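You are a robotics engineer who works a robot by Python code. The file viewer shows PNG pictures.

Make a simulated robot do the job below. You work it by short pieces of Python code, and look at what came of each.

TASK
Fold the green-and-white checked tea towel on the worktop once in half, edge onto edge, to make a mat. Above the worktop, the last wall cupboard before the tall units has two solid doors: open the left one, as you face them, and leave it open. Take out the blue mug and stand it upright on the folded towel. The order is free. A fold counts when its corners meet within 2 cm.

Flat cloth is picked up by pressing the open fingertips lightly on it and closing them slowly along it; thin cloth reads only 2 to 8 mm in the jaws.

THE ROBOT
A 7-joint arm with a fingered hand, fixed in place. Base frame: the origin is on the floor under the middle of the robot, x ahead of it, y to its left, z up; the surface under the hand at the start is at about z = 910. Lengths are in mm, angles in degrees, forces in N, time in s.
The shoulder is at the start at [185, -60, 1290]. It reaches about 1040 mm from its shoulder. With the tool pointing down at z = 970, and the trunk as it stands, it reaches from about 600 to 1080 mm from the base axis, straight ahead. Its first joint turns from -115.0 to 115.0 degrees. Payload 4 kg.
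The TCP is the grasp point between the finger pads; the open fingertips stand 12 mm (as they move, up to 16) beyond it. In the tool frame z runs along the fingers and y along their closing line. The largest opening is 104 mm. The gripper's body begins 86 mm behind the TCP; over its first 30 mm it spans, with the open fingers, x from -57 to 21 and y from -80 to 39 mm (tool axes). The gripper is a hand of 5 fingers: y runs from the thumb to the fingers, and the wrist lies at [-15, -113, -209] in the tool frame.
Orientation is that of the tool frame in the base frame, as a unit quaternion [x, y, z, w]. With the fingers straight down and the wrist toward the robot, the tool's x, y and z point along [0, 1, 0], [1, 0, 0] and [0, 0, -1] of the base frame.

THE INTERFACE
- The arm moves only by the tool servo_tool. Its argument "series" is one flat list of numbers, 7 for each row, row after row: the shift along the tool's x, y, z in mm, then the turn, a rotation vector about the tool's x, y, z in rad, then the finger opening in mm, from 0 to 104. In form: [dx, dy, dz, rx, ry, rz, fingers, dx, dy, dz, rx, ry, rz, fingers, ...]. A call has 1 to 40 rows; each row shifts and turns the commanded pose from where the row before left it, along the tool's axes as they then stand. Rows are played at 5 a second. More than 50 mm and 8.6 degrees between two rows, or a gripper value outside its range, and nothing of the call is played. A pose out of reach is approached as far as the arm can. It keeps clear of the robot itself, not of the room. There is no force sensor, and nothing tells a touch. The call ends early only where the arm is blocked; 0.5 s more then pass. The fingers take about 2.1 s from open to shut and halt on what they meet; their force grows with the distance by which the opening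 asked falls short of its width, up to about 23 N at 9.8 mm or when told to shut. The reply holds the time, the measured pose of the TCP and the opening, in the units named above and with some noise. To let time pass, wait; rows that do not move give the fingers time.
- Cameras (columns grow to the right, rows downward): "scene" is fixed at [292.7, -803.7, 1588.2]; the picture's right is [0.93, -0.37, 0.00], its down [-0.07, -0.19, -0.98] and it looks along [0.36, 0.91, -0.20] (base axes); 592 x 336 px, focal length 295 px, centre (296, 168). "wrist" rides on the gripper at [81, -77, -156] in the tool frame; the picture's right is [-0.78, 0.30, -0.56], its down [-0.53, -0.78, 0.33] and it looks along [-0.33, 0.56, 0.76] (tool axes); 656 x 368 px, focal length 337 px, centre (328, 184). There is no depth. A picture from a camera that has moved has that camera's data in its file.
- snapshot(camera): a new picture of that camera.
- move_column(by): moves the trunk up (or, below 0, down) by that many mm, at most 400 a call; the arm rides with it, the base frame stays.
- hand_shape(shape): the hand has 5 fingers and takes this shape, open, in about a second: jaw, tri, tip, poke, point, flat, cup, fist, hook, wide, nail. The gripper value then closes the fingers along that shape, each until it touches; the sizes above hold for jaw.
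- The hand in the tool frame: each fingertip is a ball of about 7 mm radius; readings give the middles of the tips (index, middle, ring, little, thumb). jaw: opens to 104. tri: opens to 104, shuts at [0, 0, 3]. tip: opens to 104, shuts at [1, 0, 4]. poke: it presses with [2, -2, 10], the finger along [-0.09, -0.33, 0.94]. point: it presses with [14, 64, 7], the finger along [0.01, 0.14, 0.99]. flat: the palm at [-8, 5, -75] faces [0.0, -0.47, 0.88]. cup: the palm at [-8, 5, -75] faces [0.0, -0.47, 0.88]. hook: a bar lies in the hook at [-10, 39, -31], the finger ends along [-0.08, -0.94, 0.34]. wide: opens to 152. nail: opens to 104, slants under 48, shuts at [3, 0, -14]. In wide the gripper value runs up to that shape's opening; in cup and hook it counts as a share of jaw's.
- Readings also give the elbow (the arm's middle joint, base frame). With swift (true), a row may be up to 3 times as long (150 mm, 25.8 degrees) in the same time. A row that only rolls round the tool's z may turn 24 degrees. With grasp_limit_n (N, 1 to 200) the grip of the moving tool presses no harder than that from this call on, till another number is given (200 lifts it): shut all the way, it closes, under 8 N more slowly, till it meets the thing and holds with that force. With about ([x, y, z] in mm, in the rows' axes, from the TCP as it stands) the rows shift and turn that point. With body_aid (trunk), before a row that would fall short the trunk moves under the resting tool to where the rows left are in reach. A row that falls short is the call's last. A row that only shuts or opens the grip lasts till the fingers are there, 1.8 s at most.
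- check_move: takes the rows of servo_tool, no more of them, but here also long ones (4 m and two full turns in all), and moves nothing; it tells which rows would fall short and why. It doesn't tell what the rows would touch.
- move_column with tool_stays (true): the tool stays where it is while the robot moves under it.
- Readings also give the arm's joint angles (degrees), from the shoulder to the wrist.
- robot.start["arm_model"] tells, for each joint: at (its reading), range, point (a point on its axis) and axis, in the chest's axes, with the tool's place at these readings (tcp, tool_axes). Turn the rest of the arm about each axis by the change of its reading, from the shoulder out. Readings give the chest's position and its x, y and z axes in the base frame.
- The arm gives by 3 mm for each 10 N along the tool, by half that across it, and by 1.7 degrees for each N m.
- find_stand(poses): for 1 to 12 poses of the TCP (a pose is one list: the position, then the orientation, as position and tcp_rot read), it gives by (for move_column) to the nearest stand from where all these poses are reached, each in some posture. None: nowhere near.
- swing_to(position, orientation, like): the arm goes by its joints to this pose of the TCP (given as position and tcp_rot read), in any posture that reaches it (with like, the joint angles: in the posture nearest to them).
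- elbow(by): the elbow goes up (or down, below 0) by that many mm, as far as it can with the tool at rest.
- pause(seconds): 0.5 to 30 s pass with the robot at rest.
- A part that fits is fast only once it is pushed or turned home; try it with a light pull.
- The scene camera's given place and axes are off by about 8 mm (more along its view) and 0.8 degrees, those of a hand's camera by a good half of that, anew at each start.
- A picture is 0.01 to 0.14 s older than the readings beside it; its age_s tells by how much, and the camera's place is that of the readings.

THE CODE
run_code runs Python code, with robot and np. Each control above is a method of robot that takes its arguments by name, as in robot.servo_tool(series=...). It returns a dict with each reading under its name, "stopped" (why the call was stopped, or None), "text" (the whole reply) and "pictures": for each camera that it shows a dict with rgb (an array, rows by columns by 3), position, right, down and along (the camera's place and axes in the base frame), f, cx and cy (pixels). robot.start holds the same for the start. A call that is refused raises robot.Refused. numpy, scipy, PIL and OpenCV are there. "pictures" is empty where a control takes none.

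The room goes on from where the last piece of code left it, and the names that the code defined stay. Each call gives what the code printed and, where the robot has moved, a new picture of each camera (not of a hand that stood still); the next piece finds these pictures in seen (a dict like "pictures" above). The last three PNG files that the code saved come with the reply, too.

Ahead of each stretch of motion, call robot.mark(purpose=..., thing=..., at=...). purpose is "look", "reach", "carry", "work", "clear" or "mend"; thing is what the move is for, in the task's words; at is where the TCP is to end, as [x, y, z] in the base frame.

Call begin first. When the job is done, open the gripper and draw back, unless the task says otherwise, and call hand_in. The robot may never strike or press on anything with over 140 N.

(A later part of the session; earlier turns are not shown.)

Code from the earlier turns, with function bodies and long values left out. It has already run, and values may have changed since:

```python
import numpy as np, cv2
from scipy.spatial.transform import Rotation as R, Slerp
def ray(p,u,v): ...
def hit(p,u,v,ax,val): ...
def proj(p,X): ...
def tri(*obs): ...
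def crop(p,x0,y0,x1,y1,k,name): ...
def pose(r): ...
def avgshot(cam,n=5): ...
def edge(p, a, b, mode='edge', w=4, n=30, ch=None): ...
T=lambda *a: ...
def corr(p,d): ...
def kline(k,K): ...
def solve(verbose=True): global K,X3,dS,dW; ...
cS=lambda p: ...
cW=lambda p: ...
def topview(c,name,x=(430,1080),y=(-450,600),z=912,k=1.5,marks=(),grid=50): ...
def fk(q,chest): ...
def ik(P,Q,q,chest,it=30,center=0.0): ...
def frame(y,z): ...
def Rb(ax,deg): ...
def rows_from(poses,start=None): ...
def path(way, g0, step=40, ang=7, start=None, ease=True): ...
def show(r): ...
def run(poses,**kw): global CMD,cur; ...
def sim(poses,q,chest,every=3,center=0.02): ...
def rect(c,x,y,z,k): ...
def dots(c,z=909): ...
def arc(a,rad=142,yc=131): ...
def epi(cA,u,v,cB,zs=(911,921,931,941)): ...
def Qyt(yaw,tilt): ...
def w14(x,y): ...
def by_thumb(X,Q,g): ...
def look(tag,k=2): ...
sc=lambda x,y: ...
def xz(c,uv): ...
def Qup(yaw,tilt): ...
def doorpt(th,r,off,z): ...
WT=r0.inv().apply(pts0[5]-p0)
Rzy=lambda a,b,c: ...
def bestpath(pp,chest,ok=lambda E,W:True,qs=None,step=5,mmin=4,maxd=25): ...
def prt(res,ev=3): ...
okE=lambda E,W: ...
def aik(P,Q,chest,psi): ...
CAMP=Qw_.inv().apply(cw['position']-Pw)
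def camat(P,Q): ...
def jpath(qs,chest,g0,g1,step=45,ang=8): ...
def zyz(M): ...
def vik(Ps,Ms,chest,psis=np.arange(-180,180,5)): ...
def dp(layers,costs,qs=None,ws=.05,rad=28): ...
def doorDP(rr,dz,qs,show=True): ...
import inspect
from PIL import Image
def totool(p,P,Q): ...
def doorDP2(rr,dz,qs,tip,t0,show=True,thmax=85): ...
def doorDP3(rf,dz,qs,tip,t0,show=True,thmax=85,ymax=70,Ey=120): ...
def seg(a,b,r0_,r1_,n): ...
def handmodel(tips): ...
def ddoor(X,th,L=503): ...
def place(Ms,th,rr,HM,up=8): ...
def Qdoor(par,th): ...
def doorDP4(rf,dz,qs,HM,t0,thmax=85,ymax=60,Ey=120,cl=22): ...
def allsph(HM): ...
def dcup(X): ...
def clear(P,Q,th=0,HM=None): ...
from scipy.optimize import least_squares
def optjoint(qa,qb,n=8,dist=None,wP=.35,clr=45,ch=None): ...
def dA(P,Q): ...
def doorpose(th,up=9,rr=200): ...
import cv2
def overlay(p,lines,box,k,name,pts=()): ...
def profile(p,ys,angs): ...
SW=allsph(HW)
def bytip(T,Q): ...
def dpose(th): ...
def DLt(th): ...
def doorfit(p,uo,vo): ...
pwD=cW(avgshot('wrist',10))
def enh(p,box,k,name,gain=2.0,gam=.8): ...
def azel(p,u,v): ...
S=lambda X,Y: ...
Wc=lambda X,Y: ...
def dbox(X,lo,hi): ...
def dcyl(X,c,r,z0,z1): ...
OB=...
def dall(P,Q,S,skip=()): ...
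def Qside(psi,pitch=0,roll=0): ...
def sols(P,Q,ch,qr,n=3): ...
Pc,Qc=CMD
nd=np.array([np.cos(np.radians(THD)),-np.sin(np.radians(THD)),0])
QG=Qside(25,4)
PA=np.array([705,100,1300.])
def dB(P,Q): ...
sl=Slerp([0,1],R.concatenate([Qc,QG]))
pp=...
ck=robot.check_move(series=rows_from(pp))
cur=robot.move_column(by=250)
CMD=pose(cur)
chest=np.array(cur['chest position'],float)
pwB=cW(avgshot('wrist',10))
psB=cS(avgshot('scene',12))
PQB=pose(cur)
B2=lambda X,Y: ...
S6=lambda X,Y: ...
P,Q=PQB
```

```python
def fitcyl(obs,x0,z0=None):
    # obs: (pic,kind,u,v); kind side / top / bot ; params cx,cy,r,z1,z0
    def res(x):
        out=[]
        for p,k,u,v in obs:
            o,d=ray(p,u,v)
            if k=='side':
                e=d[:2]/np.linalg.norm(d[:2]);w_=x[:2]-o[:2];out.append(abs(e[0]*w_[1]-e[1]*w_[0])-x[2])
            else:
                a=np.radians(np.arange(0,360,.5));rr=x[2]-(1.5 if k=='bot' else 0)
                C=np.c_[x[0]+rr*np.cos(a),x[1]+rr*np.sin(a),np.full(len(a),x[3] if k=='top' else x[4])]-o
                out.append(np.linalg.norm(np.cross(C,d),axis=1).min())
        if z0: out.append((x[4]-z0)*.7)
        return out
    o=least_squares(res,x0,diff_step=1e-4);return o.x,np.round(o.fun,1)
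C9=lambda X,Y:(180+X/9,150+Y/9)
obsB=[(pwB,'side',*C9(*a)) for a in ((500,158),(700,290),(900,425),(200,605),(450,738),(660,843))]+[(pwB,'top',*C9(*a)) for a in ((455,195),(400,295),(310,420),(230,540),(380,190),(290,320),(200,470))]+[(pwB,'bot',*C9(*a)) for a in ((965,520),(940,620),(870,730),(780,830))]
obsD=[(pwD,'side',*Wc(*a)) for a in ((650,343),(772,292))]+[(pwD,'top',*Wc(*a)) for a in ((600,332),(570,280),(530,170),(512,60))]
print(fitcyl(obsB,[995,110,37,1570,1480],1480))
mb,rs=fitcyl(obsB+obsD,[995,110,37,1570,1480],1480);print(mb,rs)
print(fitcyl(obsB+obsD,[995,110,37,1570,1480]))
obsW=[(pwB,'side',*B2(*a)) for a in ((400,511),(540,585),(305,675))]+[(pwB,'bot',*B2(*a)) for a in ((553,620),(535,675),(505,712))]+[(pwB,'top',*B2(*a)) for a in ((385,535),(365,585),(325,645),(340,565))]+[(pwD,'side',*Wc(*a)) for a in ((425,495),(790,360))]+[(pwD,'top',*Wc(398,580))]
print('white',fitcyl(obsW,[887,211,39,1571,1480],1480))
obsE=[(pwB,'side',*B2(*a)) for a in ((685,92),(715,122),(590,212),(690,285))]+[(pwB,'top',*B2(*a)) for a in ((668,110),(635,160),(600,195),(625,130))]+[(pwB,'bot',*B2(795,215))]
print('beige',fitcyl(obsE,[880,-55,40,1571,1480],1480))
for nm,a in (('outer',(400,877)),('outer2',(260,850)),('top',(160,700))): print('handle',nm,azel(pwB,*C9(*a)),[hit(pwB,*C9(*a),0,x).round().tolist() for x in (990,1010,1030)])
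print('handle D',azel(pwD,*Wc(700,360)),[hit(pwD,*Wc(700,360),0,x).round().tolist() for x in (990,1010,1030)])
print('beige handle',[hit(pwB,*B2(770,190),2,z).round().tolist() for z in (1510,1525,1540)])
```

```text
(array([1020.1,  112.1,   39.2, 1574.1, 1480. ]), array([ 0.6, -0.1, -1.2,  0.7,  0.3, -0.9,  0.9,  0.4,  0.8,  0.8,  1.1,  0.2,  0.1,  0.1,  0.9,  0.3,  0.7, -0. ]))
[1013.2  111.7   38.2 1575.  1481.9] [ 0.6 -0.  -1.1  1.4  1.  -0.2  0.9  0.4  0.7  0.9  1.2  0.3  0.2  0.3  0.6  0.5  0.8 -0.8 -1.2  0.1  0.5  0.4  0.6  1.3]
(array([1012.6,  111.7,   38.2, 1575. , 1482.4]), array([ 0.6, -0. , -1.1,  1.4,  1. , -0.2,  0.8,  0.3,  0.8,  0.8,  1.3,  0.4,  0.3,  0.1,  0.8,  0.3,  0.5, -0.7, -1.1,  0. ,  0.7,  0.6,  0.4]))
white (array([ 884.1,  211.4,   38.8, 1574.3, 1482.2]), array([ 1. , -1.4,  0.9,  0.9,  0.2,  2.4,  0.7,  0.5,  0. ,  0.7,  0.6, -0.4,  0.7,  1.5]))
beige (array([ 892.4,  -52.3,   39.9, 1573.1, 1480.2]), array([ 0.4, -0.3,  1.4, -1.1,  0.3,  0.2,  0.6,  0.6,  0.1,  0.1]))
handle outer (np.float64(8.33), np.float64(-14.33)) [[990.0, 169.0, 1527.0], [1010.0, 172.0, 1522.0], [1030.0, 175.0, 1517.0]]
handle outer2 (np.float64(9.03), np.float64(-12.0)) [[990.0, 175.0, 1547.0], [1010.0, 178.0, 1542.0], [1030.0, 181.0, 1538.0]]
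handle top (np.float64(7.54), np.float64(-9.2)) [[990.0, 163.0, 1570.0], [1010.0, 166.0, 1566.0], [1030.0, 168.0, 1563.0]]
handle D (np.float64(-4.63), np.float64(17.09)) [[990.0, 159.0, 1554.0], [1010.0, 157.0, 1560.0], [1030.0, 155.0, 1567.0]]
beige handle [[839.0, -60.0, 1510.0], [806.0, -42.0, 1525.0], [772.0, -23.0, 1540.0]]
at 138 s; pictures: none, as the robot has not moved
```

```python
MB=np.array([1014,112.]);FZ=1481.5
OB.update(floor=lambda X:np.minimum(dbox(X,[791,-700,1435],[1060,2000,FZ]),dbox(X,[774,-700,1435],[1060,2000,1440])),shelf=lambda X:dbox(X,[772,-700,1696],[1060,300,2200]),back=lambda X:np.maximum(0,1054-X[...,0]),
 white=lambda X:np.minimum(dcyl(X,[884,211],39.5,FZ,1575),dcyl(X,[832,232],18,FZ,1575)),beige=lambda X:np.minimum(dcyl(X,[892,-52],40.5,FZ,1575),dcyl(X,[832,-48],18,FZ,1575)),
 blue=lambda X:dcyl(X,MB,38.8,FZ,1575),handle=lambda X:dcyl(X,MB+[18,50],16,1495,1568))
def HMg(g):
    h=g/2+7;t=[[6.4,h,2],[-11,h,3],[-27.5,h+.7,-1],[-43,h-1,-20],[0,-h-1,1.5]];F,B=handmodel(t)
    B=np.r_[B[:27],seg([-15,-50,-125],[-15,-90,-178],32,33,4),[np.r_[WT,46]],seg([10,-80,-165],CAMP+[0,-6,-12],6,6,4),[np.r_[CAMP+[4,-7,-11],19]]]
    return np.r_[np.concatenate(F),B]
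S98=HMg(98);print(dall(*PQB,S98), (PQB[0]+PQB[1].apply(S98[-1,:3]))[2]+19)
for psi in (15,20,25):
    print('grasp',psi,dall(np.r_[MB,1544],Qside(psi,3),S98,skip=('door','rdoor','top','left')))
for psi in (20,25,30):
  for y in (80,88,96):
    r_=[dall(np.array([x,y,1546.]),Qside(psi,3),S98) for x in range(780,950,10)];print(psi,y,{k:min(d[k] for d in r_) for k in ('white','beige','blue','door','left')})
```

```text
{'door': 84, 'rdoor': 239, 'floor': 69, 'shelf': 142, 'left': 134, 'back': 317, 'white': 143, 'beige': 117, 'top': 585, 'blue': 245, 'handle': 299} 1664.353359320246
grasp 15 {'floor': 10, 'shelf': 39, 'back': 16, 'white': 7, 'beige': 71, 'blue': 9, 'handle': 7}
grasp 20 {'floor': 10, 'shelf': 39, 'back': 12, 'white': 17, 'beige': 67, 'blue': 9, 'handle': 11}
grasp 25 {'floor': 10, 'shelf': 38, 'back': 7, 'white': 22, 'beige': 64, 'blue': 9, 'handle': 16}
20 80 {'white': 28, 'beige': 18, 'blue': 47, 'door': 94, 'left': 124}
20 88 {'white': 20, 'beige': 26, 'blue': 46, 'door': 86, 'left': 116}
20 96 {'white': 12, 'beige': 34, 'blue': 40, 'door': 78, 'left': 109}
25 80 {'white': 30, 'beige': 15, 'blue': 49, 'door': 114, 'left': 139}
25 88 {'white': 22, 'beige': 23, 'blue': 42, 'door': 106, 'left': 131}
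25 96 {'white': 14, 'beige': 31, 'blue': 36, 'door': 98, 'left': 123}
30 80 {'white': 32, 'beige': 13, 'blue': 45, 'door': 135, 'left': 141}
30 88 {'white': 24, 'beige': 21, 'blue': 38, 'door': 127, 'left': 133}
30 96 {'white': 16, 'beige': 29, 'blue': 31, 'door': 119, 'left': 125}
at 138 s; pictures: none, as the robot has not moved
```

```python
QG=Qside(22,3)
pp=path([(np.array([800,87,1547.]),Qside(24,3.5),100),(np.array([915,86,1546.]),Qside(23,3),98)],116,step=32)
for P,Q,g in pp: print(P.round(),round(g),dall(P,Q,HMg(g),skip=('rdoor','top','left','back','handle')))
PG=np.r_[MB,1544.]
ck=robot.check_move(series=rows_from(pp+[(PG,QG,98)]));print(ck['text'])
if ck['text'].startswith('every row'):
    robot.mark(purpose="reach",thing="blue mug",at=[1014,112,1544])
    run(pp)
    pwC=cW(avgshot('wrist',10));PQC=pose(cur)
def circ(c,r,z,col): 
    a=np.radians(np.arange(0,361,90/4));X=np.c_[c[0]+r*np.cos(a),c[1]+r*np.sin(a),np.full(len(a),z)];return X
def ovl(p,pts,box,k,name,gain=1.4):
    x0,y0,x1,y1=box;a=np.clip((p['rgb'][y0:y1,x0:x1]/255.*gain)**.8,0,1);im=np.array(Image.fromarray((a*255).astype(np.uint8)).resize(((x1-x0)*k,(y1-y0)*k),Image.BICUBIC))
    for X in pts:
        if (X-p['position'])@p['along']<10: continue
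        u=(proj(p,X)-[x0,y0])*k;cv2.circle(im,(int(u[0]),int(u[1])),2,(255,0,0),-1)
    Image.fromarray(im).save(name)
ovl(pwC,np.r_[circ(MB,39,1575,0),circ(MB,37,FZ,0)],(140,80,480,368),4,'a.png')
```

```text
[ 719.   97. 1548.] 114 {'door': 88, 'floor': 54, 'shelf': 138, 'white': 131, 'beige': 97, 'blue': 230}
[ 749.   92. 1548.] 109 {'door': 96, 'floor': 35, 'shelf': 136, 'white': 109, 'beige': 77, 'blue': 203}
[ 779.   88. 1547.] 104 {'door': 103, 'floor': 17, 'shelf': 133, 'white': 90, 'beige': 62, 'blue': 177}
[ 809.   87. 1547.] 100 {'door': 107, 'floor': 15, 'shelf': 127, 'white': 72, 'beige': 53, 'blue': 149}
[ 839.   86. 1547.] 99 {'door': 111, 'floor': 15, 'shelf': 99, 'white': 49, 'beige': 44, 'blue': 122}
[ 870.   86. 1546.] 99 {'door': 114, 'floor': 13, 'shelf': 74, 'white': 32, 'beige': 34, 'blue': 96}
[ 900.   86. 1546.] 98 {'door': 117, 'floor': 12, 'shelf': 52, 'white': 24, 'beige': 26, 'blue': 72}
[ 915.   86. 1546.] 98 {'door': 119, 'floor': 12, 'shelf': 44, 'white': 24, 'beige': 23, 'blue': 61}
every row is in reach
fingertips at the last pose, as now bent (base frame): [[1039.0, 51.0, 1550.0], [1039.0, 52.0, 1532.0], [1035.0, 49.0, 1517.0], [1014.0, 45.0, 1502.0], [988.0, 171.0, 1546.0]]
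stopped None t 140.0 pos [915.3, 85.4, 1547.6] gap 96.2 
 q [-15.2, 14.4, 4.7, 96.3, 65.1, -37.6, 30.3] elbow [332.6, -17.6, 1638.7] chest [195.7, -0.5, 1239.0] 
 tips [[5.6, 56.8, 3.2], [-10.8, 55.4, 3.3], [-26.7, 57.0, -0.2], [-42.0, 51.7, -15.8], [0.1, -57.0, 2.2]]
 err [ 0.3 -0.6  1.6] [ 0.2 -0.1  0.3]
at 140 s; pictures: scene, wrist, a.png
```

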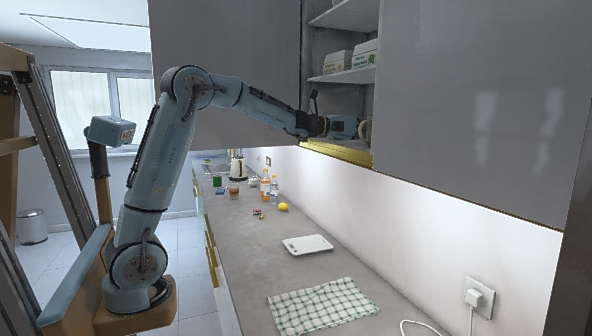

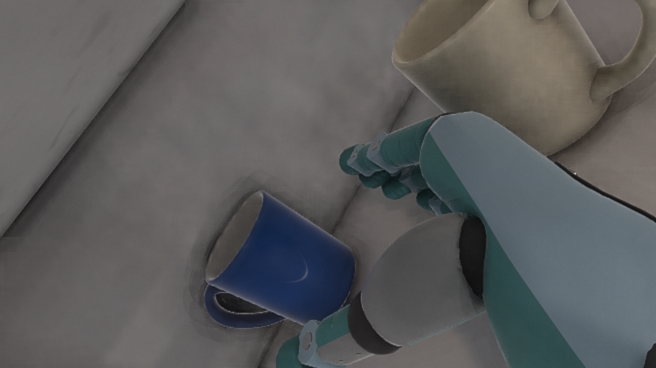

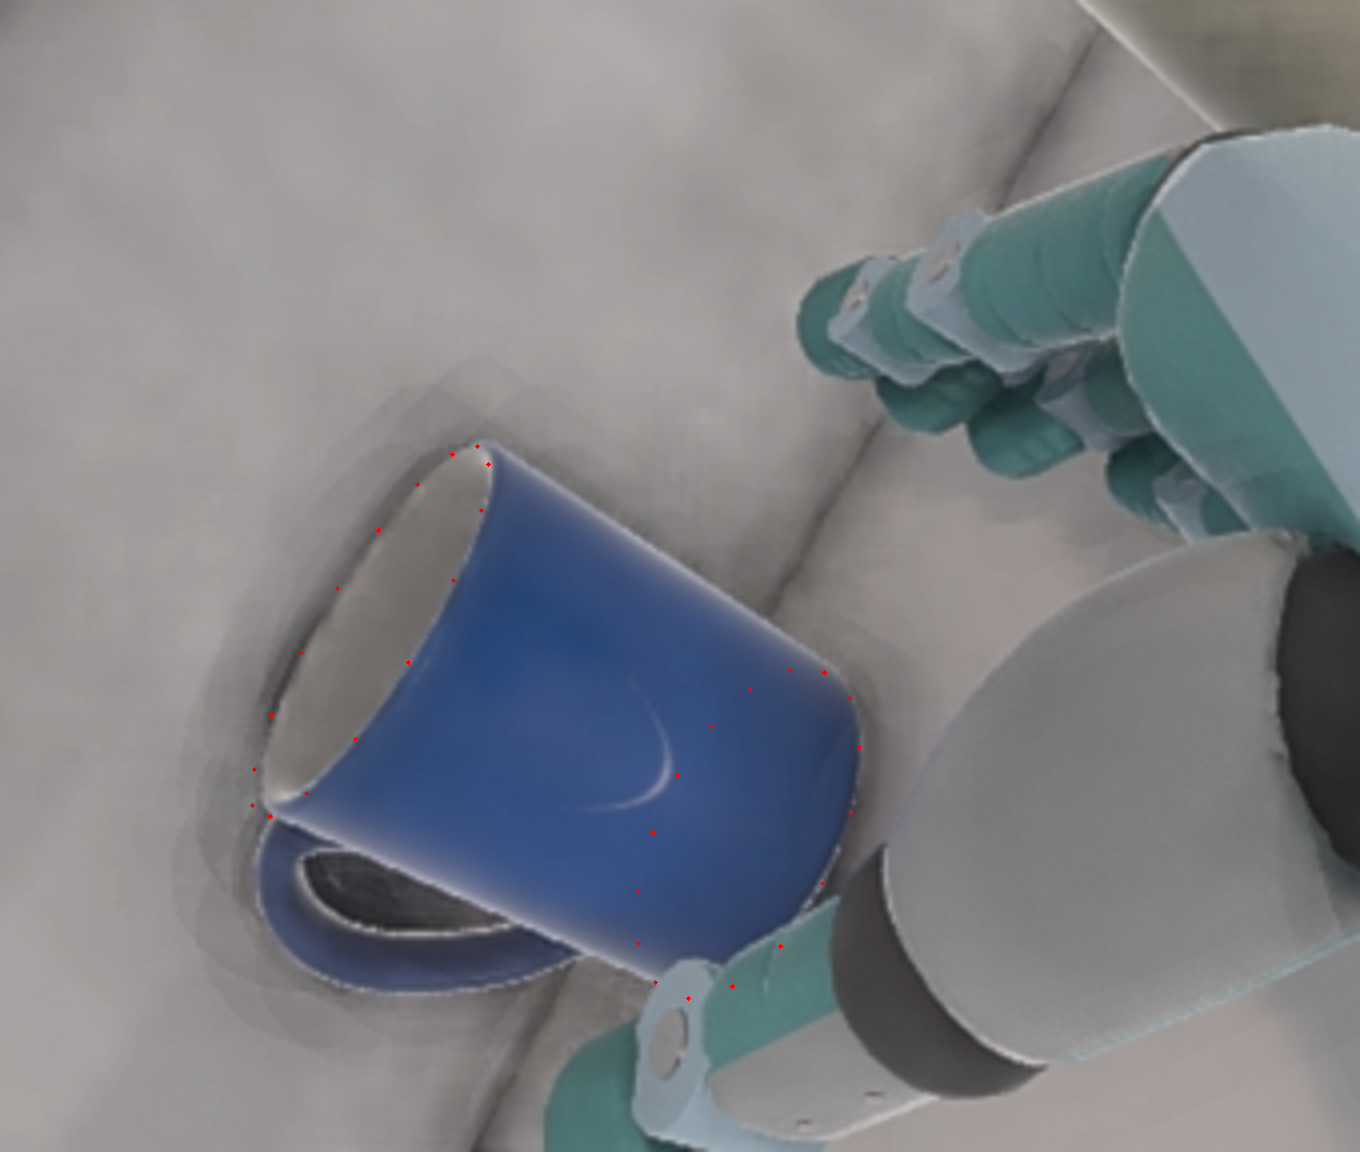

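```python
C4=lambda X,Y:(140+X/4,80+Y/4)
obsC=[(pwC,'side',*C4(*a)) for a in ((520,460),(680,562),(810,660),(300,825),(480,905),(640,975))]+[(pwC,'top',*C4(*a)) for a in ((490,500),(455,600),(400,690),(330,780),(420,478),(340,585),(275,720))]+[(pwC,'bot',*C4(*a)) for a in ((862,745),(852,820),(820,895))]
mb,rs=fitcyl(obsB+obsC+obsD,[1014,111,38,1575,1481]);print(mb,rs)
print(fitcyl(obsB+obsC,[1014,111,38,1575,1481])[0])
for z in (1480,1482,1484): print('back',z,[hit(pwC,*C4(*a),2,z).round().tolist() for a in ((1098,30),(870,435),(775,605),(480,1140))],[hit(pwB,*B2(*a),2,z).round().tolist() for a in ((642,255),(565,382),(470,535))])
print('handle',tri((pwC,*C4(330,984)),(pwB,*C9(260,850))),[hit(pwC,*C4(330,984),0,x).round().tolist() for x in (1010,1030,1045)])
```

```text
[1012.2  111.2   38.3 1574.9 1482.4] [-0.1 -0.7 -1.8  1.7  1.3  0.1  0.4  0.1  1.   0.6  1.4  0.5  0.5  0.4  0.6  0.4  0.5  1.7  1.4 -1.7 -0.2 -0.9 -1.7  0.4  1.1  0.8  0.9  1.1  0.7
  0.1  0.1  0.3  0.4 -0.3 -0.7  0.2  0.6  0.6  0.2]
[1011.4  111.2   38.3 1575.1 1482.8]
back 1480 [[1052.0, -117.0, 1480.0], [1053.0, 14.0, 1480.0], [1053.0, 64.0, 1480.0], [1051.0, 204.0, 1480.0]] [[1061.0, -62.0, 1480.0], [1056.0, 61.0, 1480.0], [1056.0, 198.0, 1480.0]]
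back 1482 [[1049.0, -115.0, 1482.0], [1049.0, 15.0, 1482.0], [1049.0, 65.0, 1482.0], [1047.0, 203.0, 1482.0]] [[1055.0, -60.0, 1482.0], [1050.0, 62.0, 1482.0], [1050.0, 197.0, 1482.0]]
back 1484 [[1045.0, -112.0, 1484.0], [1045.0, 16.0, 1484.0], [1045.0, 65.0, 1484.0], [1044.0, 201.0, 1484.0]] [[1048.0, -58.0, 1484.0], [1044.0, 62.0, 1484.0], [1043.0, 195.0, 1484.0]]
handle (array([1038.4,  182.1, 1535.7]), [0.5, 0.5]) [[1010.0, 173.0, 1546.0], [1030.0, 179.0, 1538.0], [1045.0, 184.0, 1533.0]]
at 140 s; pictures: none, as the robot has not moved
```

```python
MB=np.array([1012,111.2]);FZ=1482.5;QG=Qside(20.5,3);PG=np.array([1011.3,111.2,1543.5])
zd=QG.apply([0,0,1])*[1,1,0]
way=[(PG-82*zd+[0,3.5,1.5],Qside(22,3),97),(PG-58*zd+[0,0,1],Qside(21,3),97),(PG-35*zd,QG,97),(PG-17*zd,QG,97),(PG-5*zd,QG,97),(PG,QG,97)]
for P,Q,g in way: print(P.round(1),dall(P,Q,HMg(g),skip=('rdoor','top','left','door')))
run(way+[(PG,QG,97),(PG,QG,60),(PG,QG,60)],grasp_limit_n=200)
pwG=cW(avgshot('wrist',6));PQG=pose(cur)
ovl(pwG,np.r_[circ(MB,39,1575,0),circ(MB,37,FZ,0)],(140,60,520,368),3,'a.png')
```

```text
[ 934.6   86.  1545. ] {'floor': 10, 'shelf': 38, 'back': 89, 'white': 28, 'beige': 24, 'blue': 47, 'handle': 92}
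[ 957.    90.9 1544.5] {'floor': 10, 'shelf': 38, 'back': 68, 'white': 25, 'beige': 33, 'blue': 32, 'handle': 68}
[ 978.6   98.9 1543.5] {'floor': 9, 'shelf': 39, 'back': 47, 'white': 18, 'beige': 44, 'blue': 18, 'handle': 45}
[ 995.4  105.2 1543.5] {'floor': 9, 'shelf': 39, 'back': 30, 'white': 15, 'beige': 54, 'blue': 11, 'handle': 28}
[1006.6  109.4 1543.5] {'floor': 9, 'shelf': 39, 'back': 19, 'white': 16, 'beige': 62, 'blue': 9, 'handle': 17}
[1011.3  111.2 1543.5] {'floor': 9, 'shelf': 39, 'back': 14, 'white': 17, 'beige': 65, 'blue': 9, 'handle': 12}
stopped None t 142.9 pos [1010.3, 111.2, 1544.3] gap 69.0 
 q [-16.3, 28.8, 4.8, 74.8, 75.2, -38.6, 16.9] elbow [422.6, 7.3, 1589.4] chest [195.8, -0.3, 1239.0] 
 tips [[5.5, 44.1, 4.5], [-10.9, 44.1, 4.1], [-27.2, 43.9, 0.9], [-42.6, 40.0, -12.2], [1.1, -42.4, 2.9]]
 err [-1.   0.   0.8] [-0.2  0.2 -0. ]
at 143 s; pictures: scene, wrist, a.png
```

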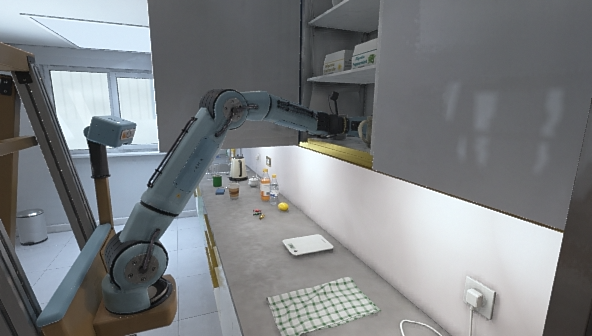

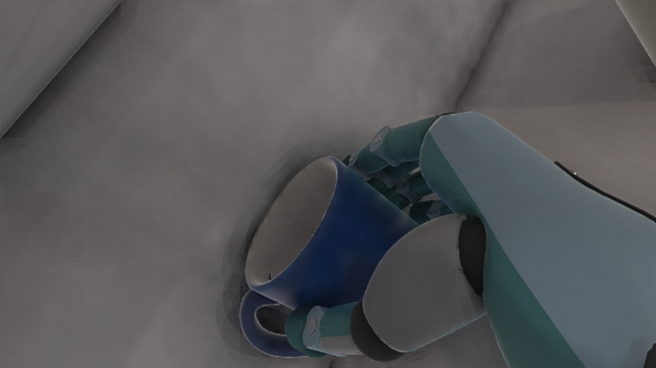

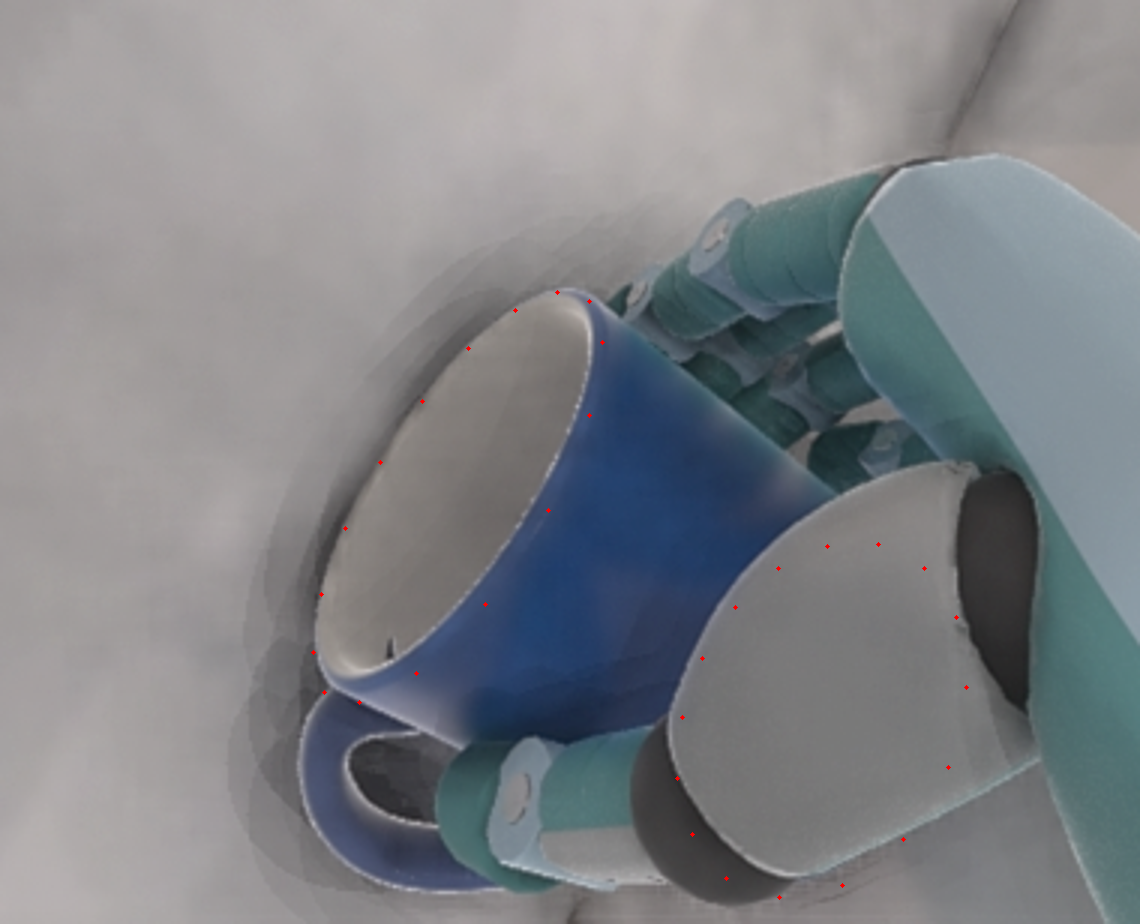

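```python
robot.mark(purpose="carry",thing="blue mug",at=[785,5,976])
GG=52
way=[(PG+[-.5,0,3],QG,GG),(PG+[-2,-.5,8],QG,GG),(PG+[-7,-2.5,12],QG,GG),(PG+[-16,-6,13],QG,GG),(PG+[-24,-10,13],QG,GG)]
run(way)
pwL=cW(avgshot('wrist',6));PQL=pose(cur)
def carry(X,A,B): return B[0]+B[1].apply(A[1].inv().apply(X-A[0]))
ovl(pwL,carry(np.r_[circ(MB,39,1575,0),circ(MB,37,FZ,0)],PQG,PQL),(140,60,520,368),3,'a.png')
```

```text
stopped None t 144.5 pos [987.4, 100.3, 1555.5] gap 68.6 
 q [-15.9, 24.8, 4.9, 79.2, 75.0, -38.5, 17.5] elbow [397.9, 0.3, 1607.2] chest [196.6, -0.8, 1238.6] 
 tips [[5.5, 44.1, 4.5], [-10.9, 44.1, 4.1], [-28.6, 43.9, -0.1], [-42.7, 40.7, -12.4], [0.8, -42.7, 3.1]]
 err [ 0.1 -0.9 -1. ] [-0.2  0.3 -0. ]
at 145 s; pictures: scene, wrist, a.png
```

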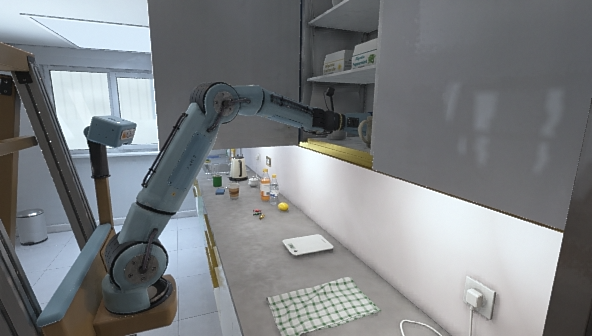

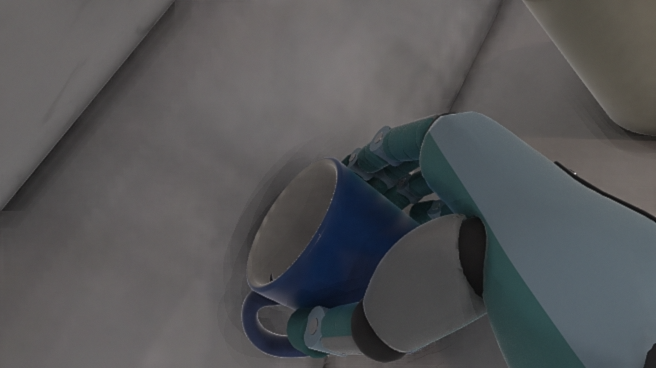

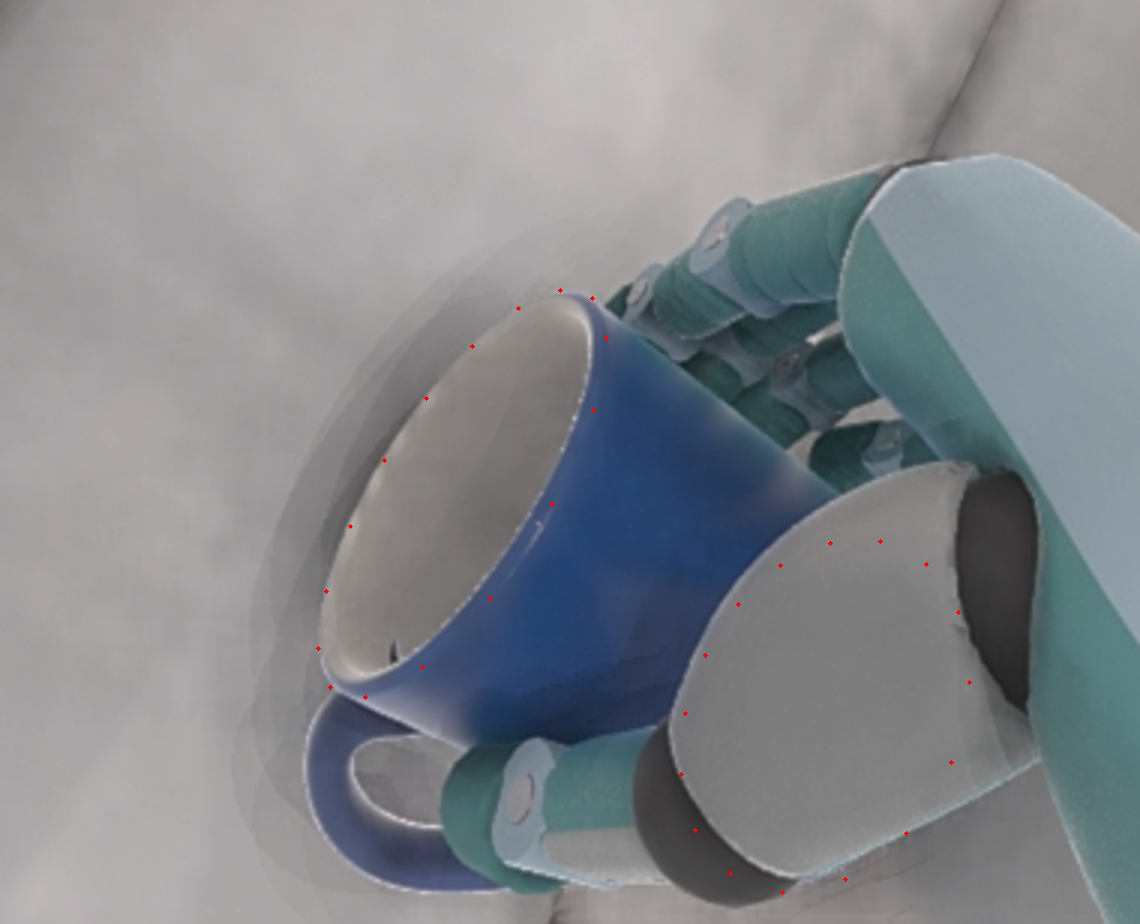

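```python
psM=cS(avgshot('scene',12));topview(psM,'b.png',(540,960),(-140,170),913,3,50) if True else None
qn=np.array(cur['joint angles']);chest=np.array(cur['chest position'],float)
for x,y in ((770,5),(790,5)):
  for dyaw in (-15,0,15):
    Q=Rb('z',dyaw)*QG;L=sols([x,y,976],Q,chest,np.array([0,60,10,120,20,-90,70.]),1);print(x,y,dyaw,[(s_[0].round().tolist(),round(s_[1]),s_[2].round().tolist(),s_[3].round().tolist()) for s_ in L])
```

```text
Traceback (most recent call last):
  File "code95", line 1, in <module>
    psM=cS(avgshot('scene',12));topview(psM,'b.png',(540,960),(-140,170),913,3,50) if True else None
                                ~~~~~~~^^^^^^^^^^^^^^^^^^^^^^^^^^^^^^^^^^^^^^^^^^^
  File "code6", line 11, in topview
    for m in marks:
             ^^^^^
TypeError: 'int' object is not iterable
at 145 s; pictures: none, as the robot has not moved
```

```python
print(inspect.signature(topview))
topview(psM,'b.png',(540,960),(-140,170),913,3)
crop(psM,250,265,400,336,8,'a.png')
qn=np.array(cur['joint angles']);chest=np.array(cur['chest position'],float)
for x,y in ((770,5),(790,5)):
  for dyaw in (-15,0,15):
    Q=Rb('z',dyaw)*QG;L=sols([x,y,976],Q,chest,np.array([0,60,10,120,20,-90,70.]),1);print(x,y,dyaw,[(s_[0].round().tolist(),round(s_[1]),s_[2].round().tolist(),s_[3].round().tolist()) for s_ in L])
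```

```text
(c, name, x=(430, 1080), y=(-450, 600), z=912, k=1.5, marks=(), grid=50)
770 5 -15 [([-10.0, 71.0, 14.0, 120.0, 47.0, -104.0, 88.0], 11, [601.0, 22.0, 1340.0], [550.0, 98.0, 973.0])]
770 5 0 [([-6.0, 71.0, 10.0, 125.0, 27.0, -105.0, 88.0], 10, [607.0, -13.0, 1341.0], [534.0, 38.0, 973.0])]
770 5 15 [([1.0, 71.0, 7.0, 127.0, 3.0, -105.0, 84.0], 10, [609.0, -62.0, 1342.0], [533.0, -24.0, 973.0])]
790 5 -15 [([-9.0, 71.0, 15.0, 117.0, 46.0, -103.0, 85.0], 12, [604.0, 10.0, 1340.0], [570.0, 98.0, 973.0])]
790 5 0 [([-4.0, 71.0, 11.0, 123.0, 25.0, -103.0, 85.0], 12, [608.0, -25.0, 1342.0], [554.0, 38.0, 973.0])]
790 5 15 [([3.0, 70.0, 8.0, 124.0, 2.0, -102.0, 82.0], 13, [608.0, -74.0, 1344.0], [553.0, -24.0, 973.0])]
at 145 s; pictures: b.png, a.png
```

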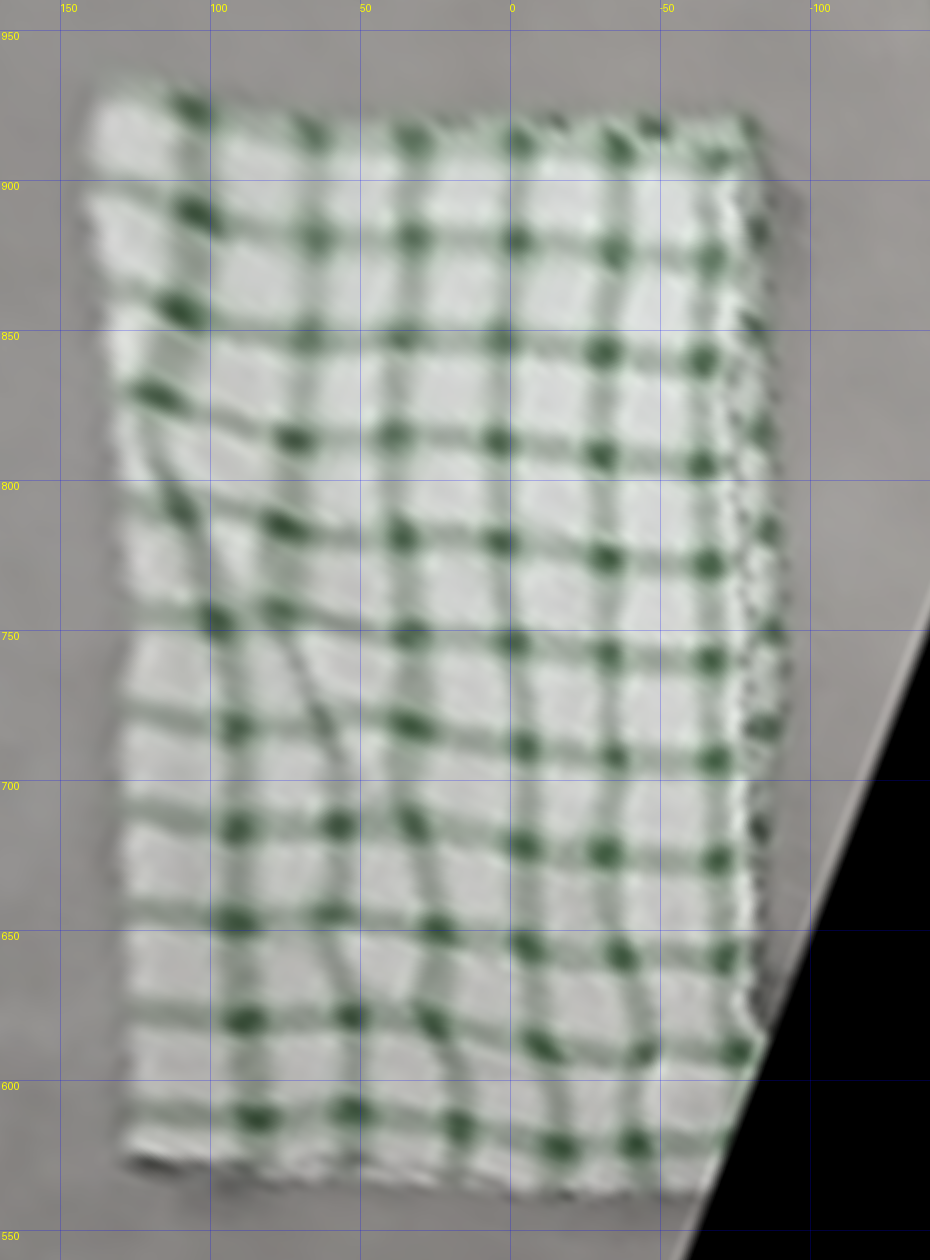

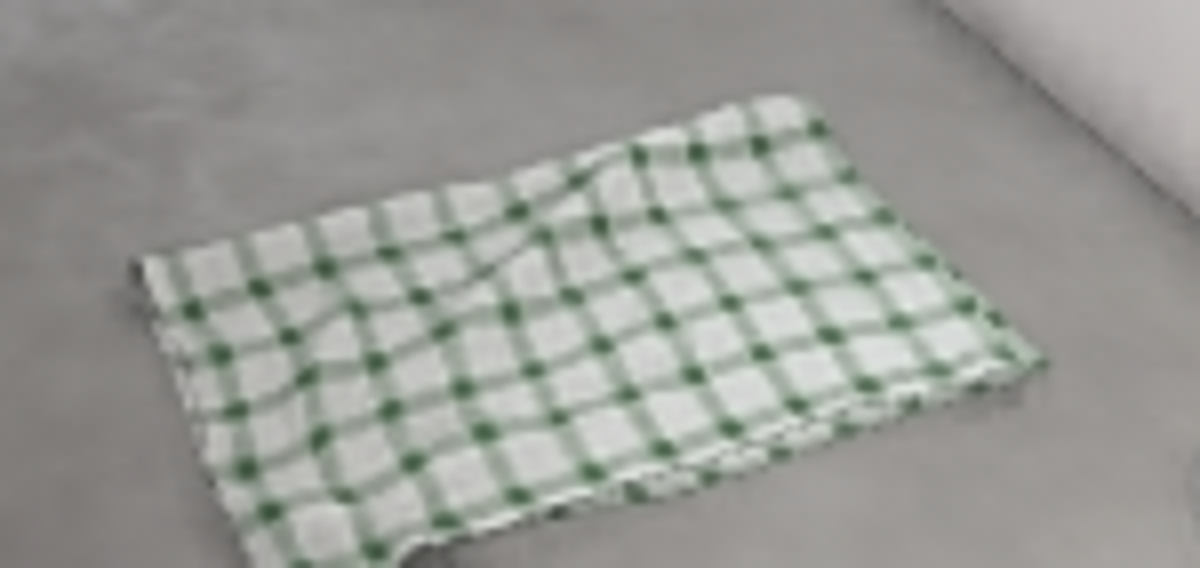

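```python
mugS=np.array([np.r_[MB+[dx,dy],z,r_] for (dx,dy,r_,zs) in ((0,0,39,(1521,1536)),(21,57,14,(1510,1535,1555))) for z in zs]+[np.r_[MB+35*np.array([np.cos(a),np.sin(a)]),z,4] for a in np.radians(np.arange(0,360,20)) for z in (1486.5,1571)])
mugT=np.c_[PQG[1].inv().apply(mugS[:,:3]-PQG[0]),mugS[:,3]];SC=np.r_[HMg(78),mugT]
W_=lambda *p:(np.array(p,float),QG,GG)
pp1=path([W_(948,82,1557),W_(880,78,1557),W_(790,78,1557),W_(730,78,1556),W_(705,74,1525),W_(700,62,1450),W_(706,48,1365),W_(765,20,1200),W_(797,6,1060),W_(800,5,1001)],GG,step=5,ease=False)
# resample with a speed profile: slow in the cupboard and at the end
Pp=np.array([CMD[0]]+[p[0] for p in pp1]);s_=np.r_[0,np.cumsum(np.linalg.norm(np.diff(Pp,axis=0),axis=1))];Lt=s_[-1]
v=lambda s:min(np.interp(s,[0,30,260,380],[14,30,32,46]),np.interp(Lt-s,[0,15,60,130],[10,16,32,46]))
ss=[0]
while ss[-1]<Lt: ss.append(ss[-1]+v(ss[-1]))
ss=np.array(ss[1:])*Lt/ss[-1];pp=[(np.array([np.interp(s,s_,Pp[:,k]) for k in range(3)]),QG,GG) for s in ss]
D=[dall(P,Q,SC,skip=('blue','handle')) for P,Q,g in pp1];print(len(pp),{k:min(d[k] for d in D) for k in D[0]})
print([d['floor'] for d in D[::4]])
ck=robot.check_move(series=rows_from(pp+[W_(800,5,974)]));print(ck['text'])
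if ck['text'].startswith('every row') and min(min(d.values()) for d in D)>=9:
    robot.mark(purpose="carry",thing="blue mug",at=[800,5,976])
    run(pp)
    pwP=cW(avgshot('wrist',6));PQP=pose(cur);psP=cS(avgshot('scene',10))
    mp=carry(np.r_[circ(MB,39,1575,0),circ(MB,37,FZ,0)],PQG,PQP)
    ovl(pwP,mp,(140,60,520,368),3,'a.png',1.0);ovl(psP,mp,(240,230,400,336),7,'b.png',1.0)
```

```text
25 {'door': 90, 'rdoor': 207, 'floor': 12, 'shelf': 26, 'left': 103, 'back': 30, 'white': 22, 'beige': 22, 'top': 27}
[12, 12, 12, 12, 12, 12, 12, 12, 12, 12, 12, 13, 14, 27, 37, 38, 31, 33, 33, 33, 35, 32, 36, 47, 62, 78, 95, 112, 130, 148, 166, 184, 203, 218, 227, 238, 250, 263, 278, 294, 311, 328, 346]
every row is in reach
fingertips at the last pose, as now bent (base frame): [[819.0, -35.0, 980.0], [818.0, -35.0, 963.0], [813.0, -37.0, 946.0], [800.0, -38.0, 932.0], [788.0, 45.0, 976.0]]
stopped None t 150.1 pos [799.7, 5.4, 1003.3] gap 68.6 
 q [-13.5, 65.4, 1.3, 123.9, 30.8, -95.6, 92.7] elbow [583.9, 36.4, 1381.3] chest [196.7, -0.9, 1238.1] 
 tips [[5.5, 44.1, 4.5], [-10.9, 44.1, 4.1], [-28.6, 43.9, -0.1], [-42.7, 40.7, -12.4], [0.8, -42.7, 3.1]]
 err [-0.3  0.4  2.3] [-0.2  0.3 -0.2]
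at 150 s; pictures: scene, wrist, a.png, b.png
```

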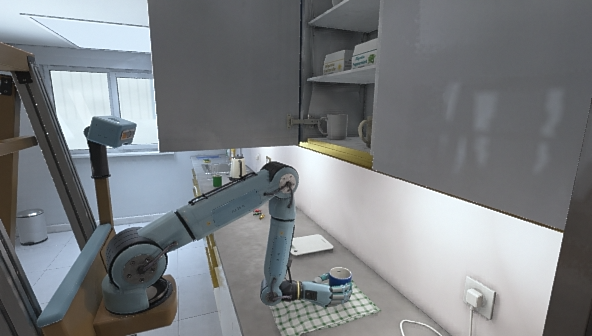

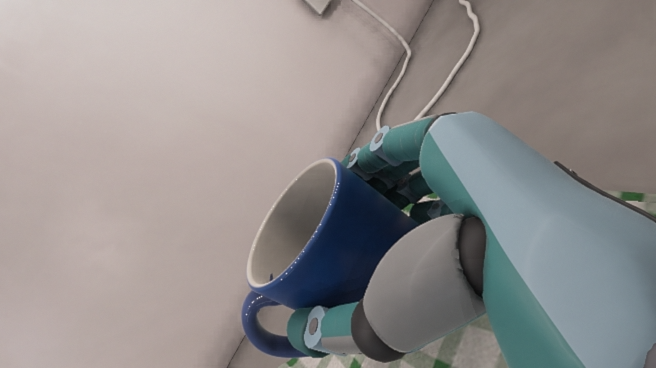

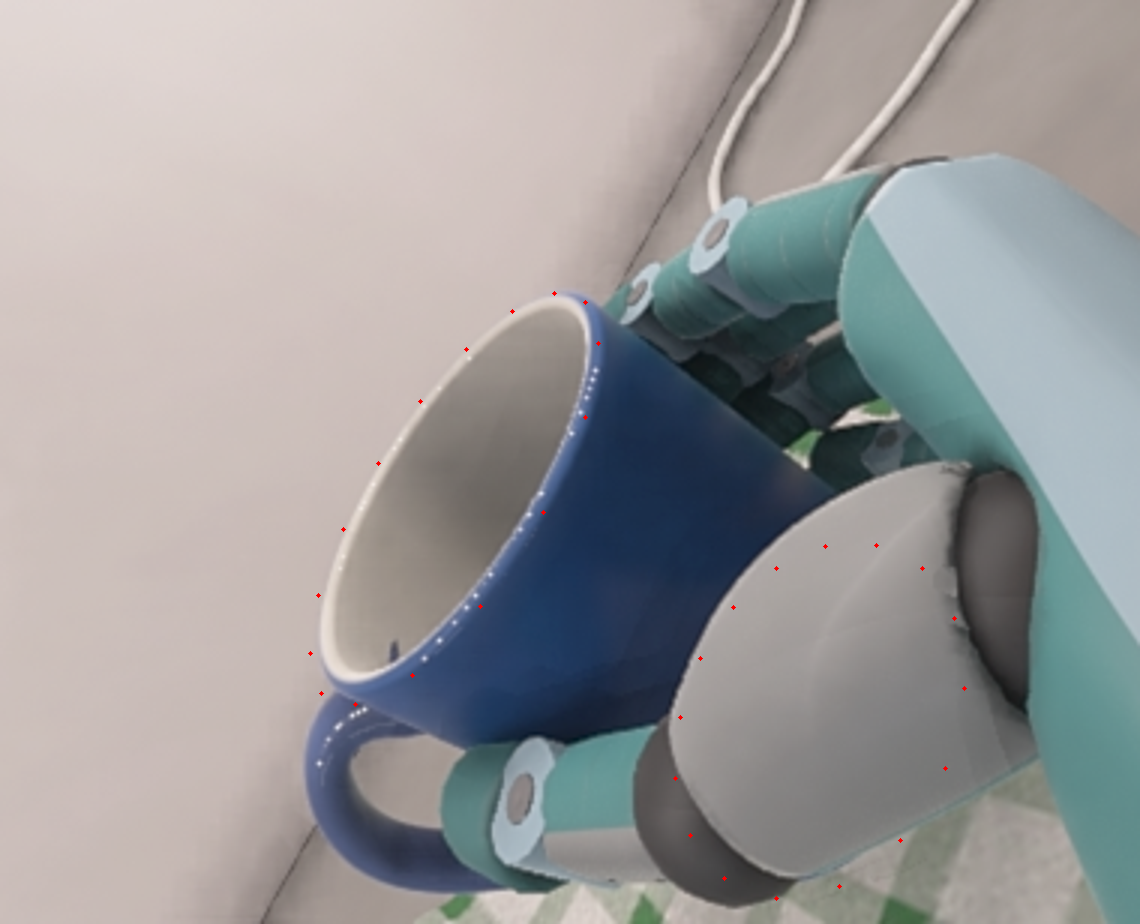

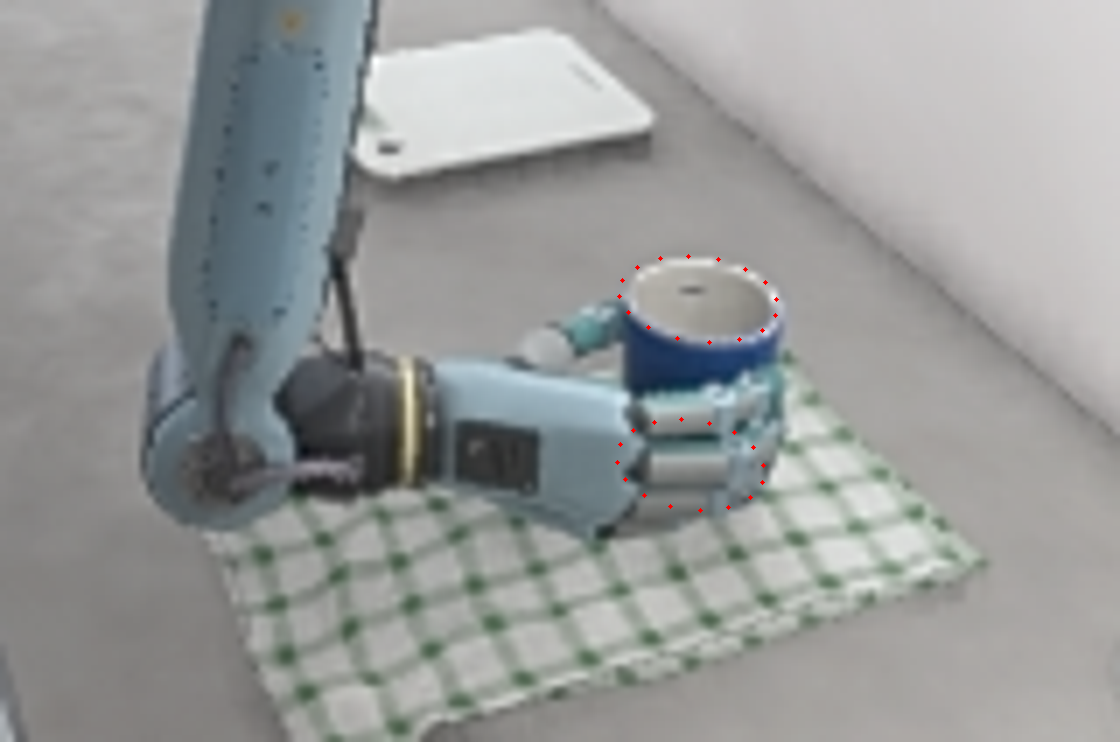

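```python
run([W_(800,5,z) for z in (993,985,979,976,974.5,974.5)])
pwQ=cW(avgshot('wrist',6));PQQ=pose(cur)
def shift(a,b,box):
    x0,y0,x1,y1=box;g=lambda p:cv2.cvtColor(p['rgb'][y0:y1,x0:x1],cv2.COLOR_RGB2GRAY).astype('f4')
    wm=np.eye(2,3,dtype='f4');cc,wm=cv2.findTransformECC(g(a),g(b),wm,cv2.MOTION_TRANSLATION);return wm[:,2].round(2),round(cc,3)
print('vs hanging',shift(pwP,pwQ,(290,150,350,230)),shift(pwP,pwQ,(240,250,290,345)),' stood vs hanging',shift(pwL,pwG,(290,150,350,230)),shift(pwL,pwG,(240,250,290,345)))
print('mug bottom z',carry(np.array([[*MB,FZ]]),PQG,PQQ))
psQ=cS(avgshot('scene',10));crop(psQ,240,240,400,336,7,'b.png')
```

```text
stopped None t 151.4 pos [799.8, 4.6, 978.1] gap 68.6 
 q [-13.5, 69.1, 1.4, 121.5, 30.9, -96.9, 93.2] elbow [591.8, 36.0, 1354.5] chest [196.6, -0.9, 1238.2] 
 tips [[5.5, 44.1, 4.5], [-10.9, 44.1, 4.1], [-28.6, 43.9, -0.1], [-43.0, 40.2, -12.4], [0.8, -42.7, 3.1]]
 err [-0.2 -0.4  3.6] [-0.2  0.2 -0.1]
vs hanging (array([0.2, 0.1], dtype=float32), 0.981) (array([-1.2, -0.7], dtype=float32), 0.969)  stood vs hanging (array([ 0.4, -0.6], dtype=float32), 0.933) (array([-0.9, -0.7], dtype=float32), 0.676)
mug bottom z [[801.5   4.5 916.3]]
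at 151 s; pictures: scene, wrist, b.png
```

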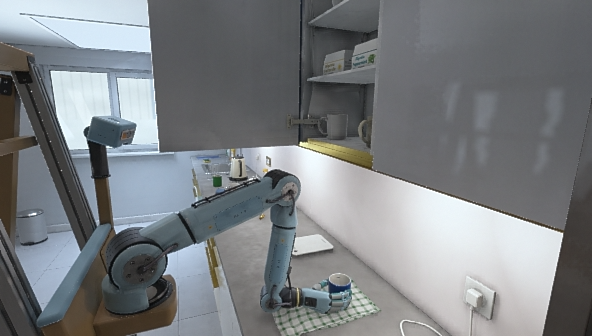

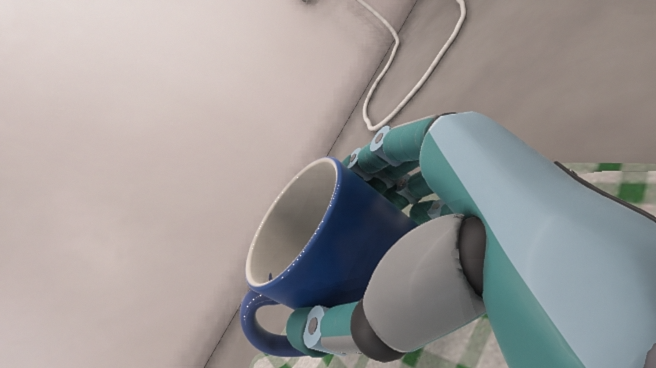

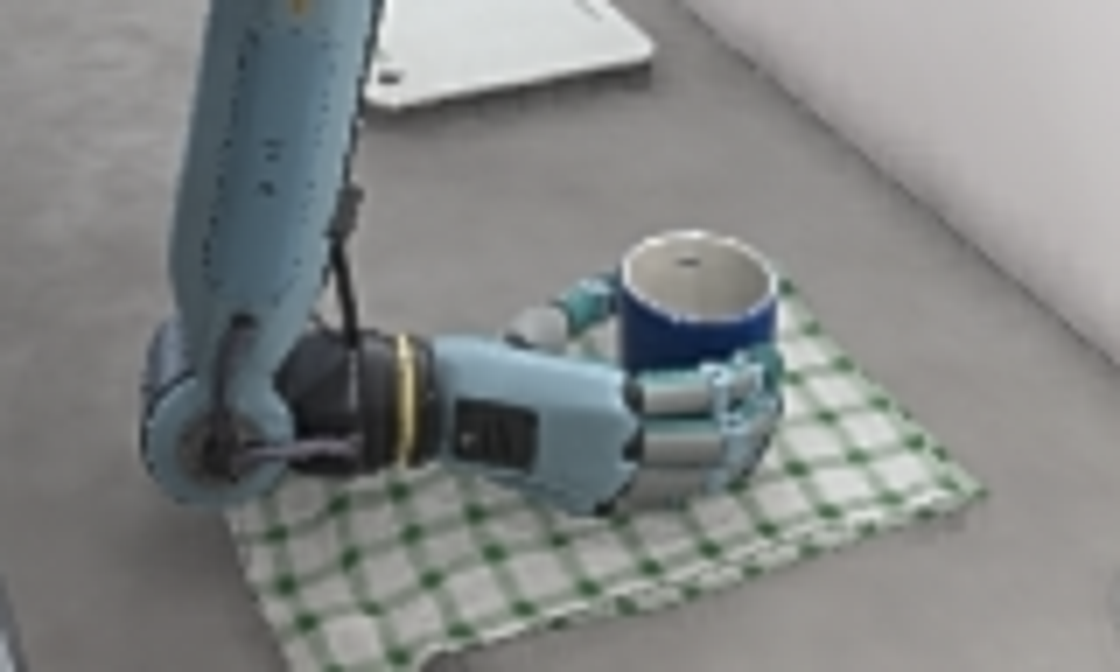

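```python
P0=CMD[0].copy();zd=QG.apply([0,0,1])*[1,1,0];zd/=np.linalg.norm(zd)
Pe=P0-135*zd+[0,0,150]
way=[(P0,QG,74),(P0,QG,104)]+path([(P0-12*zd+[0,0,5],QG,106),(P0-65*zd+[0,0,35],QG,108),(Pe,QG,108)],104,step=28)
mc=np.array([801.5,4.5]);S104=HMg(104)
print([round(float((np.minimum(dcyl(P+Q.apply(S104[:,:3]),mc,39,914,1009),dcyl(P+Q.apply(S104[:,:3]),mc+[21,57],14,925,1002))-S104[:,3]).min())) for P,Q,g in way])
ck=robot.check_move(series=rows_from(way));print(ck['text'])
if ck['text'].startswith('every row'):
    robot.mark(purpose="clear",thing="blue mug",at=[float(x) for x in Pe.round()])
    run(way)
    psF=cS(avgshot('scene',12));pwF=cW(avgshot('wrist',8))
    ovl(psF,np.r_[circ(mc,39,1008.5,0),circ(mc,37,916,0)],(240,230,400,336),7,'b.png',1.0)
    Image.fromarray(pwF['rgb']).resize((1312,736),Image.LANCZOS).save('a.png')
```

```text
[11, 11, 13, 21, 35, 50, 67, 85, 104, 124, 134]
would fall short: row 9, 10, 11 (row 9: joint 4 at its end (1 is at the shoulder); short by 9.0 mm and 0.0 degrees; the last pose is in reach with the trunk moved by 100.0 mm; with body_aid the robot looks for a place from which the rows are in reach)
fingertips at the last pose, as now bent (base frame): [[693.0, -83.0, 1131.0], [692.0, -83.0, 1114.0], [687.0, -84.0, 1097.0], [674.0, -84.0, 1083.0], [661.0, -2.0, 1126.0]]
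at 151 s; pictures: scene, wrist
```

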